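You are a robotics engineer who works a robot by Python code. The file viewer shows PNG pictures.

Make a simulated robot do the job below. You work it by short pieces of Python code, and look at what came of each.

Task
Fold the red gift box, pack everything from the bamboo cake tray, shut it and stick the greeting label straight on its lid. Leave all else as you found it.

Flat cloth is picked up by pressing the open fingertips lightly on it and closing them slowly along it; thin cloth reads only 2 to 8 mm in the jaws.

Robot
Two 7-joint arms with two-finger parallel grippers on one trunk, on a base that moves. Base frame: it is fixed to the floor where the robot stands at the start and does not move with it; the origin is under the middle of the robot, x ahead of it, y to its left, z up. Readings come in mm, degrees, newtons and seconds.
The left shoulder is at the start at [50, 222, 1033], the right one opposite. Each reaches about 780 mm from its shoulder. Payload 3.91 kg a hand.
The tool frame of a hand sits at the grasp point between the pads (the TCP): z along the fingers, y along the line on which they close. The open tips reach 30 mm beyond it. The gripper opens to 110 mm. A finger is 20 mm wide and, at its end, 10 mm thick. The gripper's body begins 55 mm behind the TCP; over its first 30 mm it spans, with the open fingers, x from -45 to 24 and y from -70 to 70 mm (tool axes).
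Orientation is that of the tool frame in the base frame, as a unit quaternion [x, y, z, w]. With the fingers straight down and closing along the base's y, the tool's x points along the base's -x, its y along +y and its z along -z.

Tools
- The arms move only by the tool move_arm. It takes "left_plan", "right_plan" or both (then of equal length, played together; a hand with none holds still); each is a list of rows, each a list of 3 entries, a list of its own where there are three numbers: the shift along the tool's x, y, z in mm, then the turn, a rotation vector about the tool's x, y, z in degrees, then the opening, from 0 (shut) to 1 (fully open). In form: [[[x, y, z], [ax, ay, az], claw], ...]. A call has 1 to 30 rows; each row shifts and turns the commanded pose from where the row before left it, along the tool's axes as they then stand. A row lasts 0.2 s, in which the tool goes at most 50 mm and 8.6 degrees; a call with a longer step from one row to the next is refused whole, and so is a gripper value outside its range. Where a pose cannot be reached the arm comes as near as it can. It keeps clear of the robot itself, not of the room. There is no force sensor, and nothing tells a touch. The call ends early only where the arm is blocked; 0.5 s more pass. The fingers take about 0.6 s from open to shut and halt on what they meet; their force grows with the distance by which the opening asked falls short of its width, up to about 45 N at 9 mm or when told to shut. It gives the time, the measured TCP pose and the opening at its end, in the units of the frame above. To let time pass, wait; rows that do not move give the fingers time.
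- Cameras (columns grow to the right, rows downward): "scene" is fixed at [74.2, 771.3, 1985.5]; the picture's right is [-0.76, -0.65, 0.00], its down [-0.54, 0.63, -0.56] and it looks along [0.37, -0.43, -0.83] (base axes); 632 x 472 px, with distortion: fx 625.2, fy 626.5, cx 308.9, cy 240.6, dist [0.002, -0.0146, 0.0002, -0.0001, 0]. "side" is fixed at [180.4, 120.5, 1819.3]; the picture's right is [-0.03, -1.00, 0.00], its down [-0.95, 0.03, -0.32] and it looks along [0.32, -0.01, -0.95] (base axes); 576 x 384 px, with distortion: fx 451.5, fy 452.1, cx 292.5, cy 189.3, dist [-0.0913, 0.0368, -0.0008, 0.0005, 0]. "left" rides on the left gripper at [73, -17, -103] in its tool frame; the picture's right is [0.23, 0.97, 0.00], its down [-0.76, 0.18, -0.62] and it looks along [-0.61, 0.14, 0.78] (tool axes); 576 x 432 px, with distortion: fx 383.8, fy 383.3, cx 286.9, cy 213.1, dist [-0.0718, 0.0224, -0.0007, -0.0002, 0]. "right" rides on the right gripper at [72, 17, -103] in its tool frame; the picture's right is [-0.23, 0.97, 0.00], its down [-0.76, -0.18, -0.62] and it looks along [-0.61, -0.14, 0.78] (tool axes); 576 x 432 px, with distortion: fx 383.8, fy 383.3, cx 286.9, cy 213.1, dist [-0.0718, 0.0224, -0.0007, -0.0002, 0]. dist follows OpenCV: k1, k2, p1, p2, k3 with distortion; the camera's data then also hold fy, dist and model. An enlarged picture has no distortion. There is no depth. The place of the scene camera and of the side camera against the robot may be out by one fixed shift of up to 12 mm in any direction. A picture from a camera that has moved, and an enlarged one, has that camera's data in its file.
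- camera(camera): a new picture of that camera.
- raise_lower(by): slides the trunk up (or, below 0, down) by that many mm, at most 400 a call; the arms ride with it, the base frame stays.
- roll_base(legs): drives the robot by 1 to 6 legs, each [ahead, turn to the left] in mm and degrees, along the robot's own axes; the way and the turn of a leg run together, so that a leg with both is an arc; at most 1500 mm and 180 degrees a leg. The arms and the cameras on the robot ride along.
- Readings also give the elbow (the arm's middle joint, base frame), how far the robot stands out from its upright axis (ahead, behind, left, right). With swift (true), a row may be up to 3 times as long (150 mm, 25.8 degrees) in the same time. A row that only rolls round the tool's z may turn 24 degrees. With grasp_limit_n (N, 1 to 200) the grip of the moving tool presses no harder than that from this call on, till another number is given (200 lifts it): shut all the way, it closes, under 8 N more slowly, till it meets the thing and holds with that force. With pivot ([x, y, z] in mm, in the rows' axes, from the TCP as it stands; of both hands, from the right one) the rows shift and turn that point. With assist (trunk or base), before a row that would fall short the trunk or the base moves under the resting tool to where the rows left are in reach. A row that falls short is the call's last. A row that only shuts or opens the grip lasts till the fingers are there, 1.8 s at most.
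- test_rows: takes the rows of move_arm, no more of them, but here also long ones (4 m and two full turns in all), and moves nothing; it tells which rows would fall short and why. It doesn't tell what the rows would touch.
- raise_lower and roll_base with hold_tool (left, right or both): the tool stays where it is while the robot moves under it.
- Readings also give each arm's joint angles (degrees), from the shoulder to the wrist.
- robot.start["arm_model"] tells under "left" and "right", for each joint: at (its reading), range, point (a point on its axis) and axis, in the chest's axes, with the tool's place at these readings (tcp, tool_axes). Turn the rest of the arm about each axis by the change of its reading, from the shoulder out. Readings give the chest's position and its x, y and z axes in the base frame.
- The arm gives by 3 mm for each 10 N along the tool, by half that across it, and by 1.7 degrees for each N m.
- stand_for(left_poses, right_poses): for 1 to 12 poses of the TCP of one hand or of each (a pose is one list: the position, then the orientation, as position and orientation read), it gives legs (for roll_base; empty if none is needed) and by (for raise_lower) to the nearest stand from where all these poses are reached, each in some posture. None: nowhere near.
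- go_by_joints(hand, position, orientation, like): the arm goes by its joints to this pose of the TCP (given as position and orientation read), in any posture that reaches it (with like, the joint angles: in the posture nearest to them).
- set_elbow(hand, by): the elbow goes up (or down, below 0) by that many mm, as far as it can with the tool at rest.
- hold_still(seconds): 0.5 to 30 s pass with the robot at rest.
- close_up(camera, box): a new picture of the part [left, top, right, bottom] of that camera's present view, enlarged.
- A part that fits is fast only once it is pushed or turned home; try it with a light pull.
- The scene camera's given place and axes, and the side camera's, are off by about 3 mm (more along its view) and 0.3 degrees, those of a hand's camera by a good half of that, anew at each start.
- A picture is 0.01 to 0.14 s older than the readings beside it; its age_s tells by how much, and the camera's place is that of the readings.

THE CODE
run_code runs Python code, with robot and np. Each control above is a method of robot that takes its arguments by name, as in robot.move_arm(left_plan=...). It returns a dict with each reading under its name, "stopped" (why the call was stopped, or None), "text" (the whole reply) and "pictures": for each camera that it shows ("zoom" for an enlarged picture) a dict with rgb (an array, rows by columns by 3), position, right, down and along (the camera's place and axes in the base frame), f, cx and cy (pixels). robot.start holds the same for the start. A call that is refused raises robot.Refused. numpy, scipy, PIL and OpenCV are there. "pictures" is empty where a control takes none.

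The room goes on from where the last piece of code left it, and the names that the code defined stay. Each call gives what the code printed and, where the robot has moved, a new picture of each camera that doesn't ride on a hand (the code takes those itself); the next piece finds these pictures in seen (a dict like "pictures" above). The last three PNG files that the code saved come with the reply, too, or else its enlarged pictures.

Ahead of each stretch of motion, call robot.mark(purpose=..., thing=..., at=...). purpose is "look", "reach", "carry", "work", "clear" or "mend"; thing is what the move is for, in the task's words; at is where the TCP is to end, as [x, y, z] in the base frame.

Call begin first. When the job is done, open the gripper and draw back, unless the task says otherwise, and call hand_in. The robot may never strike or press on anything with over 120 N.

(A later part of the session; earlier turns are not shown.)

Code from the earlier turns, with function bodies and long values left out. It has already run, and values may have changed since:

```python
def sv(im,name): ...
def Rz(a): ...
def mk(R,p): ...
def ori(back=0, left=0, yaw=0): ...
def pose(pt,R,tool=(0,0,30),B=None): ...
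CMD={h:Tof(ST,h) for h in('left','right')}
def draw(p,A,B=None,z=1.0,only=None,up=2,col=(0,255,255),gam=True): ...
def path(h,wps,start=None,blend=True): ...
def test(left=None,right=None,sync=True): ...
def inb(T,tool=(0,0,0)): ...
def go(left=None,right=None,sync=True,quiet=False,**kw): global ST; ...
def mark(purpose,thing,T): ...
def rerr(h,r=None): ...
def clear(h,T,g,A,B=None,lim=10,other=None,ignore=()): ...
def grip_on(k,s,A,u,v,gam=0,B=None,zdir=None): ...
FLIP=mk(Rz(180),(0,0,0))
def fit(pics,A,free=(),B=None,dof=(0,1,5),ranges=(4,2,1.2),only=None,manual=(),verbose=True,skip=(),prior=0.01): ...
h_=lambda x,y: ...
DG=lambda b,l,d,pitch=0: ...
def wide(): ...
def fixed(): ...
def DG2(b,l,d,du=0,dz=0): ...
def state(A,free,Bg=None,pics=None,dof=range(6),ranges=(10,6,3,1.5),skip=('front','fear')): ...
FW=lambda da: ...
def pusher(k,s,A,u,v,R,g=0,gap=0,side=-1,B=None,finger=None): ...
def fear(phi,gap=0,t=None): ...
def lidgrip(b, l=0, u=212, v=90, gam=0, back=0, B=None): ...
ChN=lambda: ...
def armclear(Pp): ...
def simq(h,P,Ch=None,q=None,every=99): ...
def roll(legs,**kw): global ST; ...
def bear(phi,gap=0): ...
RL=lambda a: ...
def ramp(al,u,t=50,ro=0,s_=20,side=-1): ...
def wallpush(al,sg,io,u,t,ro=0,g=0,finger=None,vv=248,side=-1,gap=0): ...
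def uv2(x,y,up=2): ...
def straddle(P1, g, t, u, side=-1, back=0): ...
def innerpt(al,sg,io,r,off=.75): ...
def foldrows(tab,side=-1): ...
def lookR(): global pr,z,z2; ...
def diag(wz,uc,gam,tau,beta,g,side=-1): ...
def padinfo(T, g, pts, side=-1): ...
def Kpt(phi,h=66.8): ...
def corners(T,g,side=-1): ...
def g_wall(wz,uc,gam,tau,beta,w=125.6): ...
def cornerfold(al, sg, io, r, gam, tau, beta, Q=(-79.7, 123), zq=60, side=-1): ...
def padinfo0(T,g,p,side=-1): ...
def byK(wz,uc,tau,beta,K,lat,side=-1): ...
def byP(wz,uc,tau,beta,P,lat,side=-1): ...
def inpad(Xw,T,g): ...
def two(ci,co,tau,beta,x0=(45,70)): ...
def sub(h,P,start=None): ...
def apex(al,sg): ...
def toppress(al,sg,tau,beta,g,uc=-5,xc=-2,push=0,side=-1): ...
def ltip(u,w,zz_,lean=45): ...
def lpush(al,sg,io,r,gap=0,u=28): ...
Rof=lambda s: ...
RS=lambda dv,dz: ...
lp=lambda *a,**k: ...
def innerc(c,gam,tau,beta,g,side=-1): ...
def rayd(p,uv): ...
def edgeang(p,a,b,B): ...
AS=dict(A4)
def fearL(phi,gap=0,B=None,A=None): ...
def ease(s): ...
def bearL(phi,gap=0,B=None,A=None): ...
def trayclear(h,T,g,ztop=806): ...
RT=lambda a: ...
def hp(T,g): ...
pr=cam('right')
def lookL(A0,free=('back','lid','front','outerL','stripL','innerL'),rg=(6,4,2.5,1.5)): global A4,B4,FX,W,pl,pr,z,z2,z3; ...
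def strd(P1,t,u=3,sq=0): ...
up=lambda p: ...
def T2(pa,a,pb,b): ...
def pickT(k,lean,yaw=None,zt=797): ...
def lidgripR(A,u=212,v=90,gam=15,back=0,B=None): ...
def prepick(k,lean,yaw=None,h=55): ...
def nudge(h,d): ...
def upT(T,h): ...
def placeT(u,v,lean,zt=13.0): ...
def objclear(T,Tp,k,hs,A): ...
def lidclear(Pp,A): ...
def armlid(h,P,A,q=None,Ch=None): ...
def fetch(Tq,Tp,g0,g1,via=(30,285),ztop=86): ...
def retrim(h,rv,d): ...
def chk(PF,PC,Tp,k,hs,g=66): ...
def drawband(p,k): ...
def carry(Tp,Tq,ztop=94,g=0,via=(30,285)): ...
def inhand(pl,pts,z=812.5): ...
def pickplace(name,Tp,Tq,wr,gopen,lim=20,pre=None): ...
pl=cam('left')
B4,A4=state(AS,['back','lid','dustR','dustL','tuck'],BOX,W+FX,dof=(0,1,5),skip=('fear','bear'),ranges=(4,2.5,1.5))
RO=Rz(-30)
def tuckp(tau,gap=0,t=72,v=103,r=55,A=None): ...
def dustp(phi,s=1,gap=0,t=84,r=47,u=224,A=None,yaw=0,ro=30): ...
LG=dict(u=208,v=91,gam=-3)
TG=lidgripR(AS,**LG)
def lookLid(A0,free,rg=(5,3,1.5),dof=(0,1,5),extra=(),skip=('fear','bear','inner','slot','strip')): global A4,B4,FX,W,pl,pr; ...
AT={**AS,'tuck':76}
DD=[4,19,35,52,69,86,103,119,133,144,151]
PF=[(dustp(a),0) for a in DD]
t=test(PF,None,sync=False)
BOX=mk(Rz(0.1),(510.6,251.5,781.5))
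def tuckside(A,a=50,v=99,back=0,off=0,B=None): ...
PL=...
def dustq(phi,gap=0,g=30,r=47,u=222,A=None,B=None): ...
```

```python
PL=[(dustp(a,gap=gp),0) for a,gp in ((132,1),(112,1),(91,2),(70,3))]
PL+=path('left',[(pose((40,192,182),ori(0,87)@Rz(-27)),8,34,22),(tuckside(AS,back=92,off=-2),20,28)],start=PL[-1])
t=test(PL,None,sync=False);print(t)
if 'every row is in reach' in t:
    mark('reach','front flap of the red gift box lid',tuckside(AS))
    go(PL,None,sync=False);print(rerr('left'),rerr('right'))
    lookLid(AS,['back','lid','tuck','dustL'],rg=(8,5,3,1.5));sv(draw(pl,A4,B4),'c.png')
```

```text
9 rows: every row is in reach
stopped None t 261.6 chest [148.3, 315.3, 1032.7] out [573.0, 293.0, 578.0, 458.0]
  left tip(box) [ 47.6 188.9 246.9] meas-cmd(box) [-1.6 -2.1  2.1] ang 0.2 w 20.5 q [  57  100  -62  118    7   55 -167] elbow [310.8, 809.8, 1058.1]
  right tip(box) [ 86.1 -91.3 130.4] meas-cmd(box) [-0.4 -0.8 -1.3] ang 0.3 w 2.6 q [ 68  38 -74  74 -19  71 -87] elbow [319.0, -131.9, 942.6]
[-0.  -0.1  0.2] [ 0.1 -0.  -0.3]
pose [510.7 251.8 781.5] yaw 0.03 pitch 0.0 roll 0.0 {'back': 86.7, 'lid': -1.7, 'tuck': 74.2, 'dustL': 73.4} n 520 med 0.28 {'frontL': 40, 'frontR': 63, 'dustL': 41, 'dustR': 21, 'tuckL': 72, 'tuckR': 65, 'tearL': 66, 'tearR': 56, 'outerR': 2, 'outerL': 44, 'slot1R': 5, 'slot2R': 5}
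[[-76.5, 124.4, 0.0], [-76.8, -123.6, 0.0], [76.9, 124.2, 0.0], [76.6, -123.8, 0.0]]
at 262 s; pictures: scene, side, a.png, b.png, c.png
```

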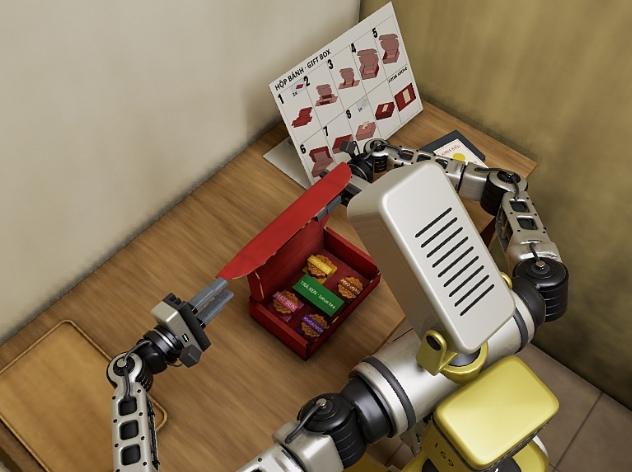

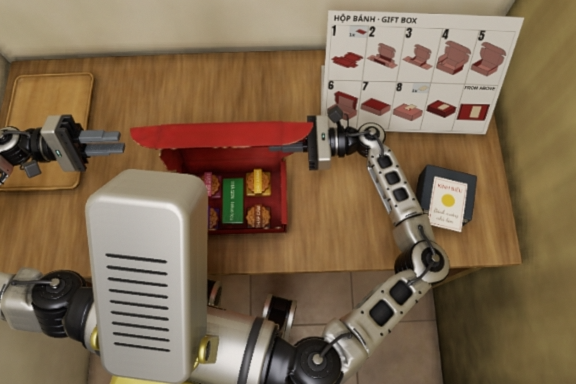

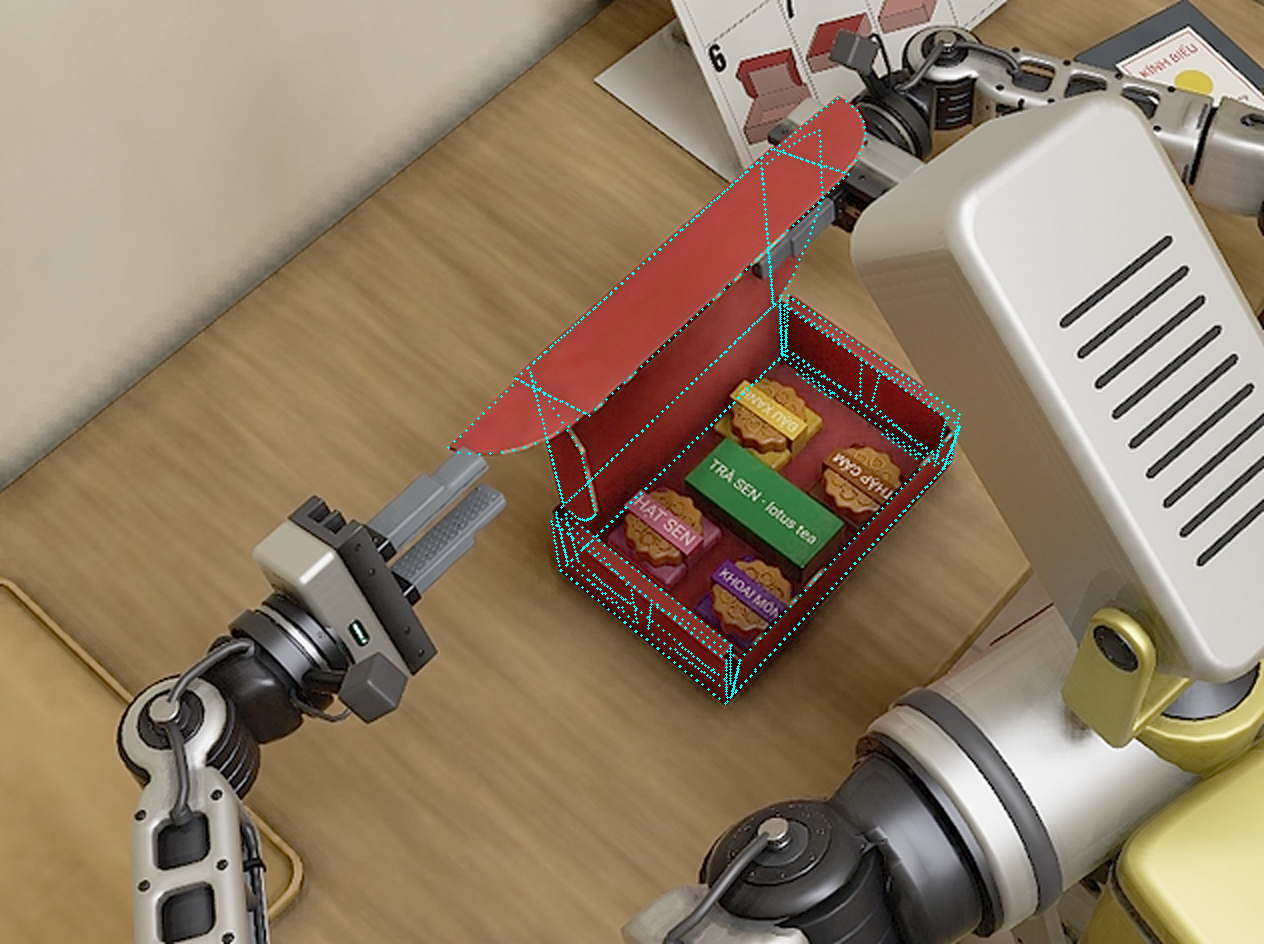

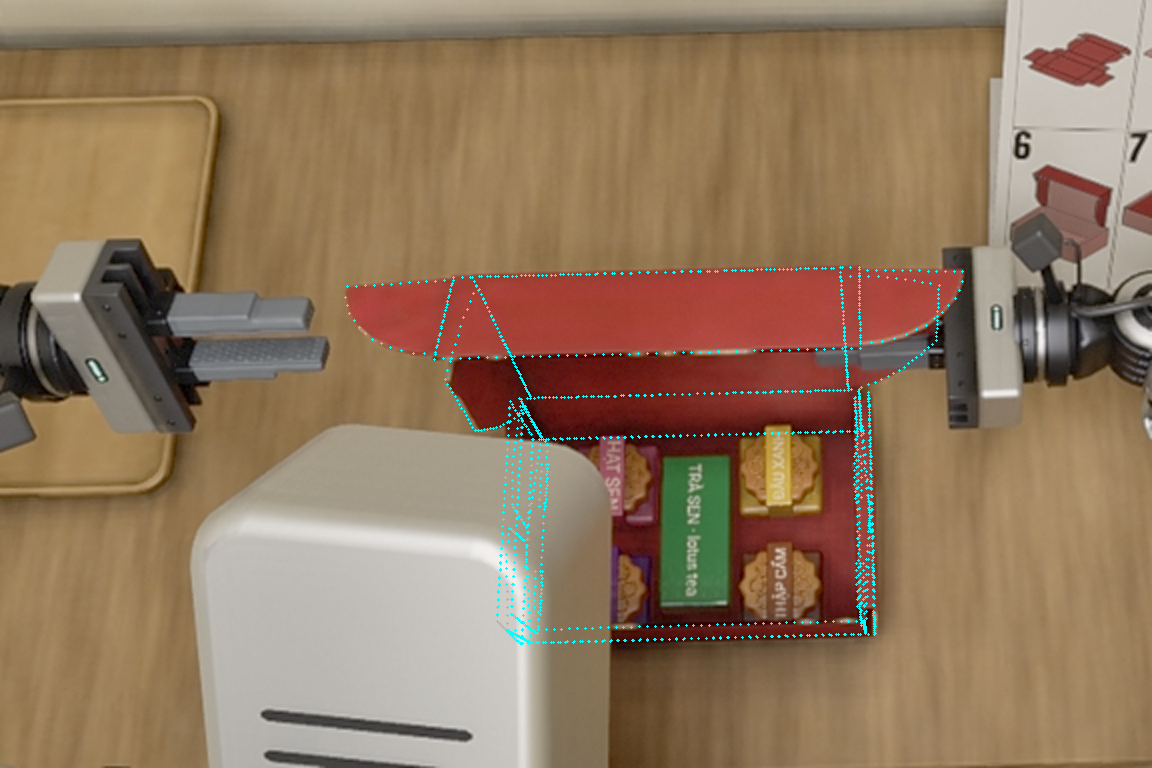

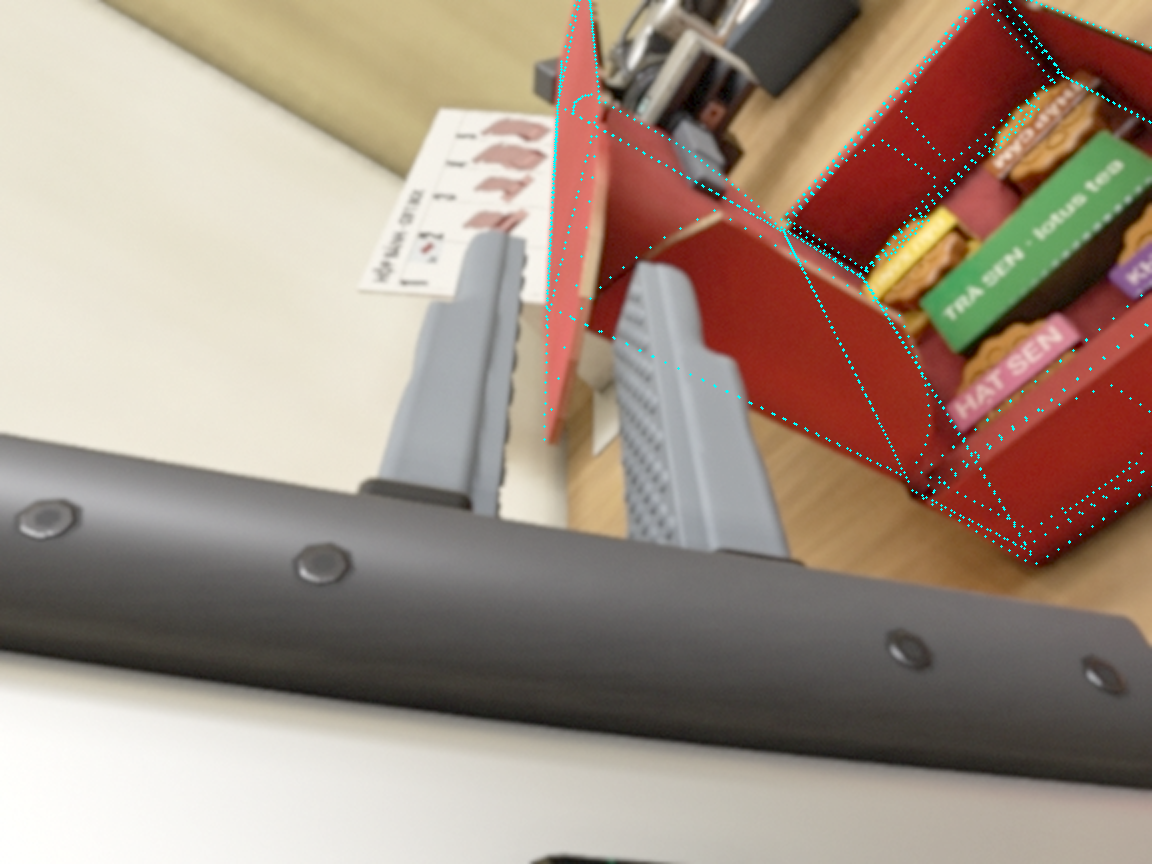

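```python
BOX=mk(Rz(0.03),(510.7,251.8,781.5));AS.update(dustL=73.4,back=86.2,lid=-1.1,tuck=74.2)
nudge('left',(-1.2,-1.4,1.6))
TT_=tuckside(AS,v=100)
PL=path('left',[(tuckside(AS,v=100,back=45,off=-1),20,22),(tuckside(AS,v=100,back=10,off=-1),16,18),(TT_,14,10)])+[(TT_,0),(TT_,0)]
def dustq(phi,gap=0,g=30,r=47,u=217,A=None,B=None):
    A=A or AS;R=(np.linalg.inv(BOX)@TG)[:3,:3]
    return pusher('dust',-1,{**A,'dustR':phi},u,110+r,R,g=g,gap=gap,finger=1,B=B)
PR=[(CMD['right'],0)]*len(PL)+[(CMD['right'],16)]
PR+=path('right',[(dustq(0,gap=4),30,20)],start=PR[-1])
t=test(PL,PR,sync=False);print(t)
if 'every row is in reach' in t:
    mark('reach','front flap and right dust flap of the red gift box lid',TT_)
    go(PL,PR,sync=False);print(rerr('left'),rerr('right'))
    lookLid({**AS,'dustR':6},['back','lid','tuck','dustR'],rg=(6,4,2.5,1.5));sv(draw(pr,A4,B4),'c.png')
```

```text
12 rows: every row is in reach
stopped None t 265.1 chest [148.3, 315.4, 1032.7] out [581.0, 293.0, 581.0, 476.0]
  left tip(box) [ 48.8 101.8 240.7] meas-cmd(box) [ 0.9  1.8 -2.3] ang 0.1 w 2.3 q [  58   86  -58  124   -4   37 -158] elbow [372.6, 791.1, 1021.0]
  right tip(box) [  77.4 -155.1  140.7] meas-cmd(box) [-0.   1.8 -0.8] ang 0.4 w 30.5 q [ 68  42 -72  69 -18  81 -88] elbow [303.5, -150.6, 951.5]
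[0.1 0.1 0. ] [ 0.1  0.1 -0.4]
pose [510.7 252.6 781.5] yaw -0.01 pitch 0.0 roll 0.0 {'back': 87.3, 'lid': -2.9, 'tuck': 73.8, 'dustR': 5.5} n 513 med 0.25 {'frontL': 43, 'frontR': 63, 'dustL': 43, 'dustR': 37, 'tuckL': 78, 'tuckR': 67, 'tearL': 30, 'tearR': 64, 'outerR': 2, 'outerL': 44, 'slot1R': 5, 'slot2R': 5}
[[-76.7, 124.8, 0.0], [-76.8, -123.2, 0.0], [76.7, 124.7, 0.0], [76.6, -123.3, 0.0]]
at 265 s; pictures: scene, side, a.png, b.png, c.png
```

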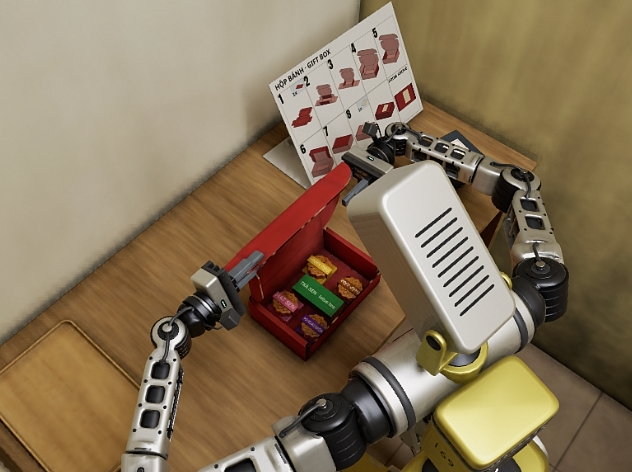

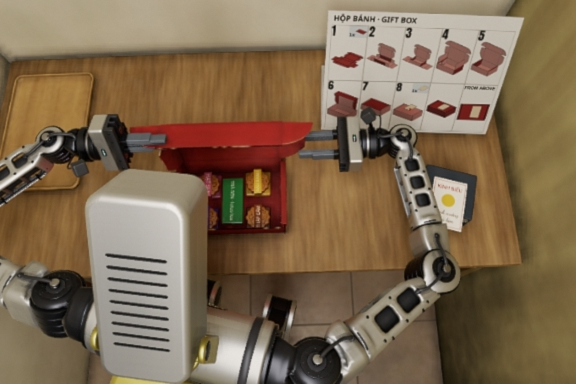

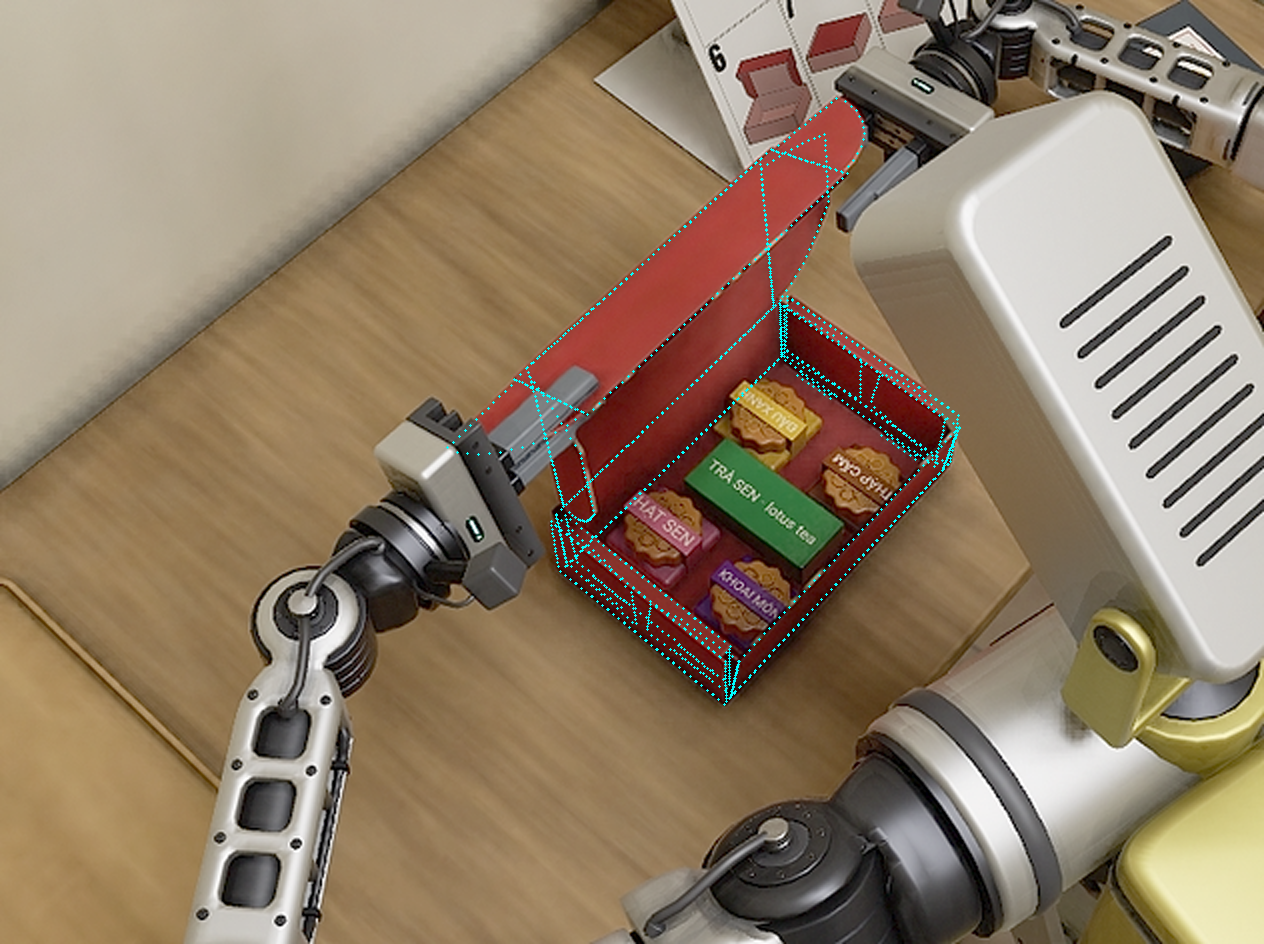

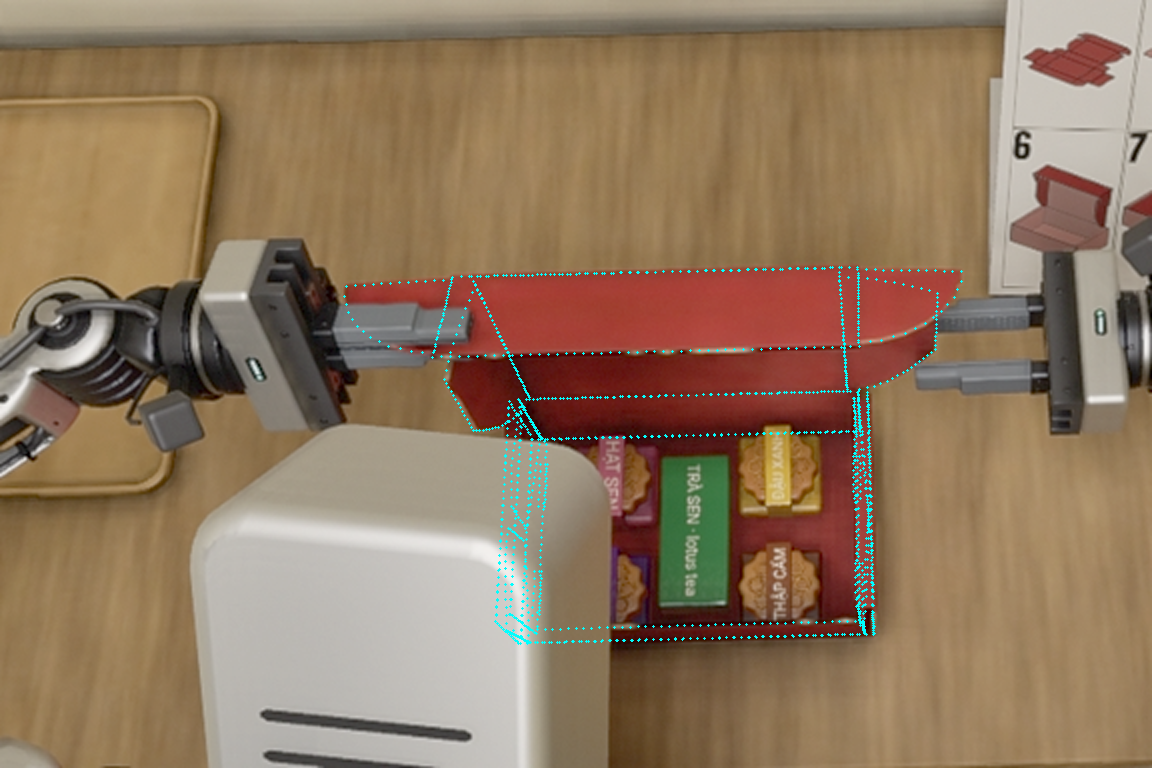

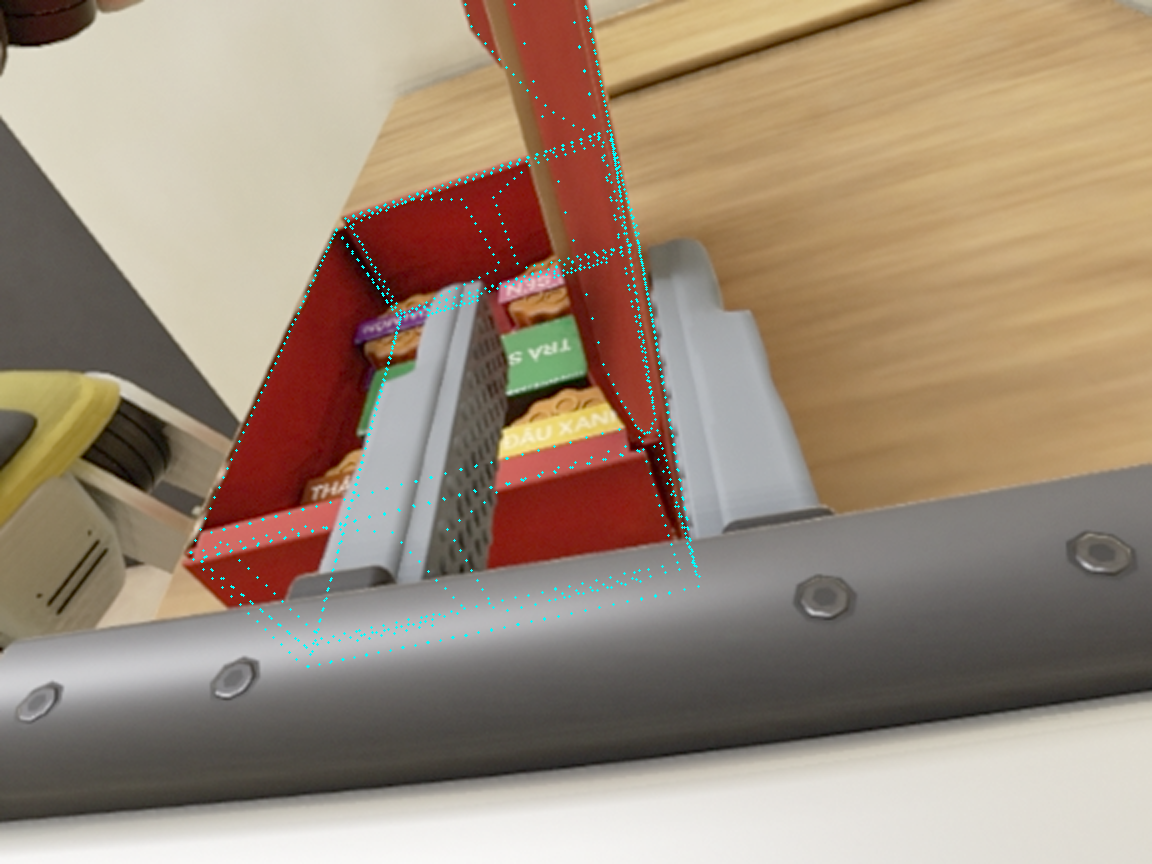

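```python
BOX=mk(Rz(0),(510.7,252.4,781.5));AS.update(back=86.5,lid=-1.6,tuck=74);nudge('left',(.6,.9,-1.2))
PF=[(dustq(a),30) for a in (10,25,41,57,73,89,105)]
mark('work','right dust flap of the red gift box lid',PF[-1][0])
go(None,PF,sync=False);print(rerr('left'),rerr('right'))
lookLid({**AS,'dustR':103},['back','lid','tuck','dustR'],rg=(10,6,3,1.5));sv(draw(pr,A4,B4),'c.png')
```

```text
stopped None t 266.9 chest [149.2, 315.6, 1029.7] out [512.0, 293.0, 581.0, 509.0]
  left tip(box) [ 48.1 100.8 242.8] meas-cmd(box) [-0.1  0.5  0.9] ang 0.4 w 2.3 q [  58   86  -58  124   -4   37 -157] elbow [371.1, 791.1, 1018.3]
  right tip(box) [  22.9 -100.4  146. ] meas-cmd(box) [ 0.  -0.5 -0.3] ang 0.6 w 30.6 q [ 66  51 -73  93 -18  64 -86] elbow [263.7, -169.0, 951.8]
[-0.2 -0.1 -0.4] [ 0.1  0.1 -0.6]
pose [508.2 253.7 781.5] yaw -0.41 pitch 0.0 roll 0.0 {'back': 87.4, 'lid': -3.6, 'tuck': 74.5, 'dustR': 102.8} n 465 med 0.26 {'frontL': 42, 'frontR': 64, 'dustL': 40, 'dustR': 5, 'tuckL': 76, 'tuckR': 69, 'tearL': 30, 'tearR': 65, 'outerR': 2, 'outerL': 41, 'slot1R': 5, 'slot2R': 5}
[[-78.3, 125.9, 0.0], [-80.1, -122.1, 0.0], [75.1, 124.8, 0.0], [73.3, -123.2, 0.0]]
at 267 s; pictures: scene, side, a.png, b.png, c.png
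```

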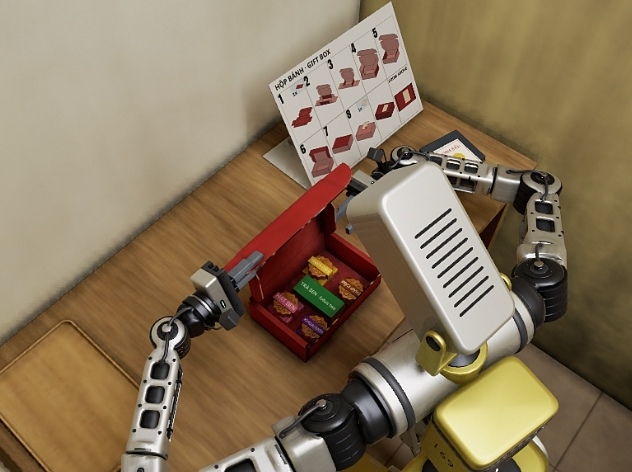

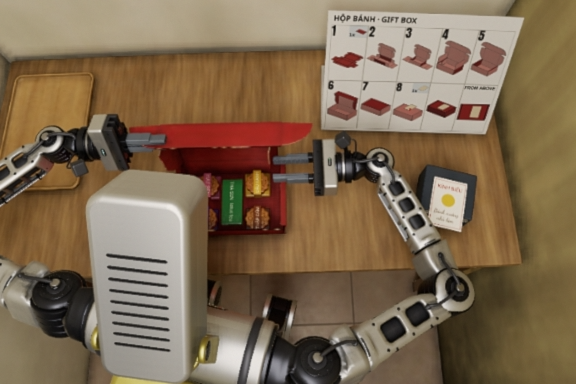

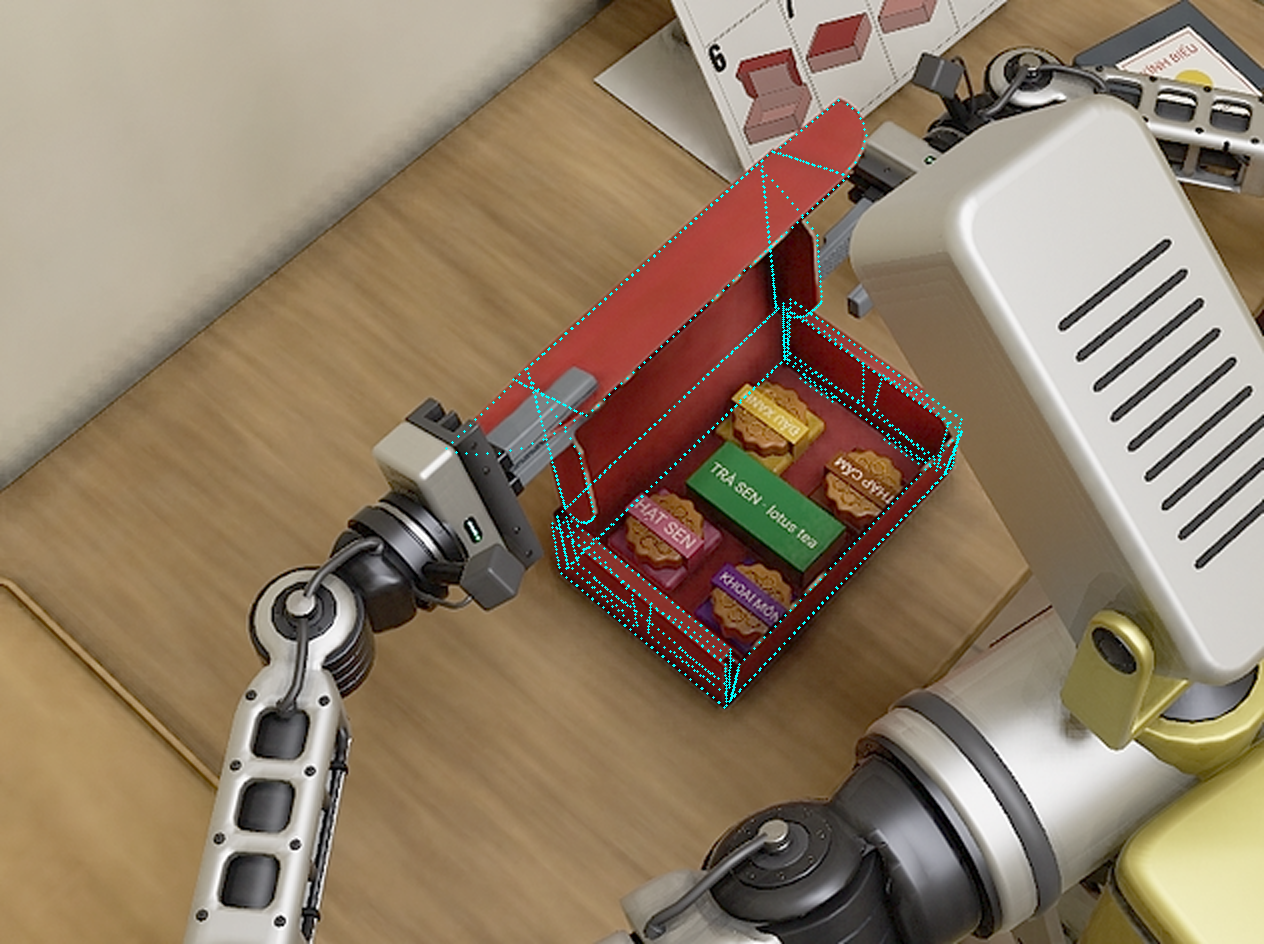

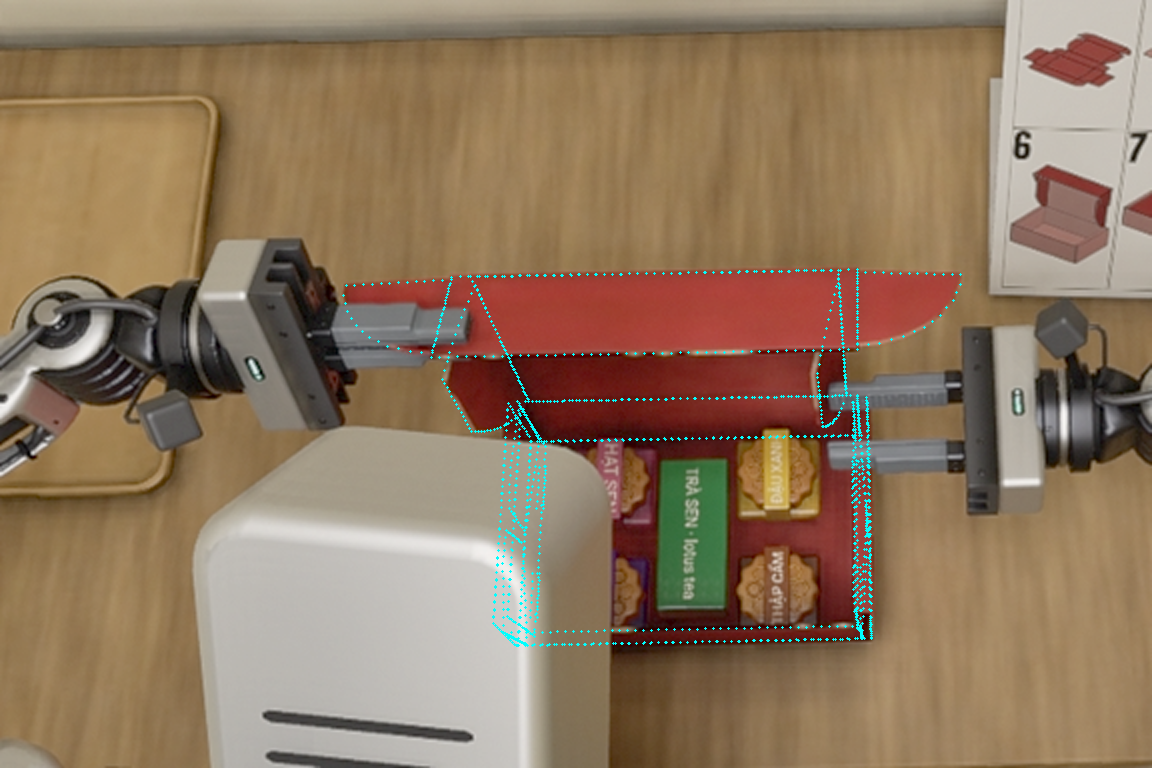

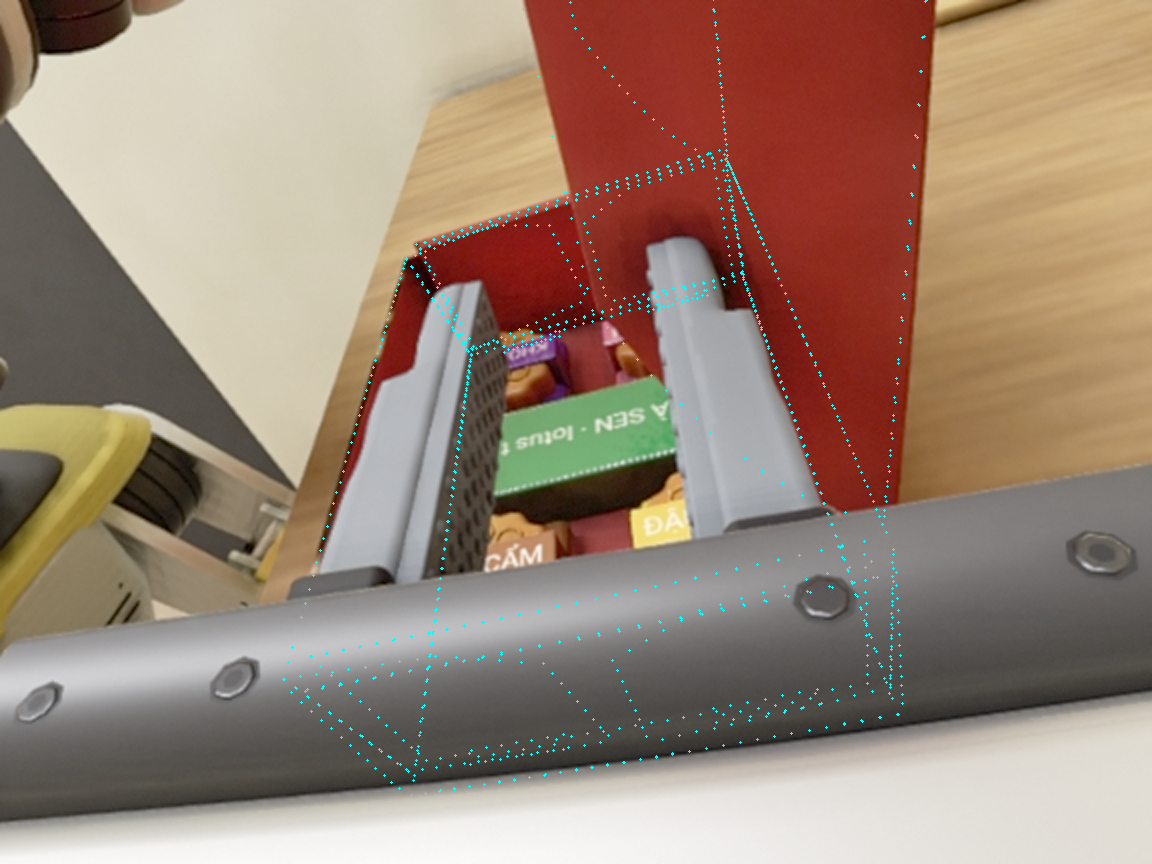

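```python
PF=[(dustq(a),30) for a in (120,134,146,154)]
print(clear('right',PF[-1][0],30,{**AS,'dustR':151},lim=14,ignore=[('tip+1','dustR')]))
mark('work','right dust flap of the red gift box lid',PF[-1][0])
go(None,PF,sync=False);print(rerr('left'),rerr('right'))
lookLid({**AS,'dustR':150},['back','lid','tuck','dustR'],rg=(8,5,3,1.5));sv(draw(pr,A4,B4),'c.png')
```

```text
{'fin+1>lidR': 13.0, 'fin+1>dustR': 5.2, 'cam>tearR': 7.2}
stopped None t 268.1 chest [149.1, 315.6, 1029.7] out [525.0, 293.0, 581.0, 486.0]
  left tip(box) [ 48.8 101.  242.7] meas-cmd(box) [0.4 0.7 0.9] ang 0.1 w 2.3 q [  58   86  -58  124   -4   37 -157] elbow [371.1, 791.1, 1018.3]
  right tip(box) [ 43.6 -68.7 143.1] meas-cmd(box) [-0.2  0.9 -1.4] ang 0.3 w 30.1 q [ 66  44 -73  90 -20  62 -84] elbow [290.4, -156.5, 942.3]
[ 0.1 -0.  -0. ] [ 0.2  0.1 -0.1]
pose [507.8 253.7 781.5] yaw -0.14 pitch 0.0 roll 0.0 {'back': 87.5, 'lid': -4.3, 'tuck': 75.3, 'dustR': 158.4} n 483 med 0.26 {'frontL': 40, 'frontR': 64, 'dustL': 36, 'dustR': 17, 'tuckL': 79, 'tuckR': 69, 'tearL': 30, 'tearR': 64, 'outerR': 2, 'outerL': 40, 'slot1R': 5, 'slot2R': 5}
[[-79.3, 125.5, 0.0], [-79.9, -122.5, 0.0], [74.1, 125.1, 0.0], [73.5, -122.9, 0.0]]
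at 268 s; pictures: scene, side, a.png, b.png, c.png
```

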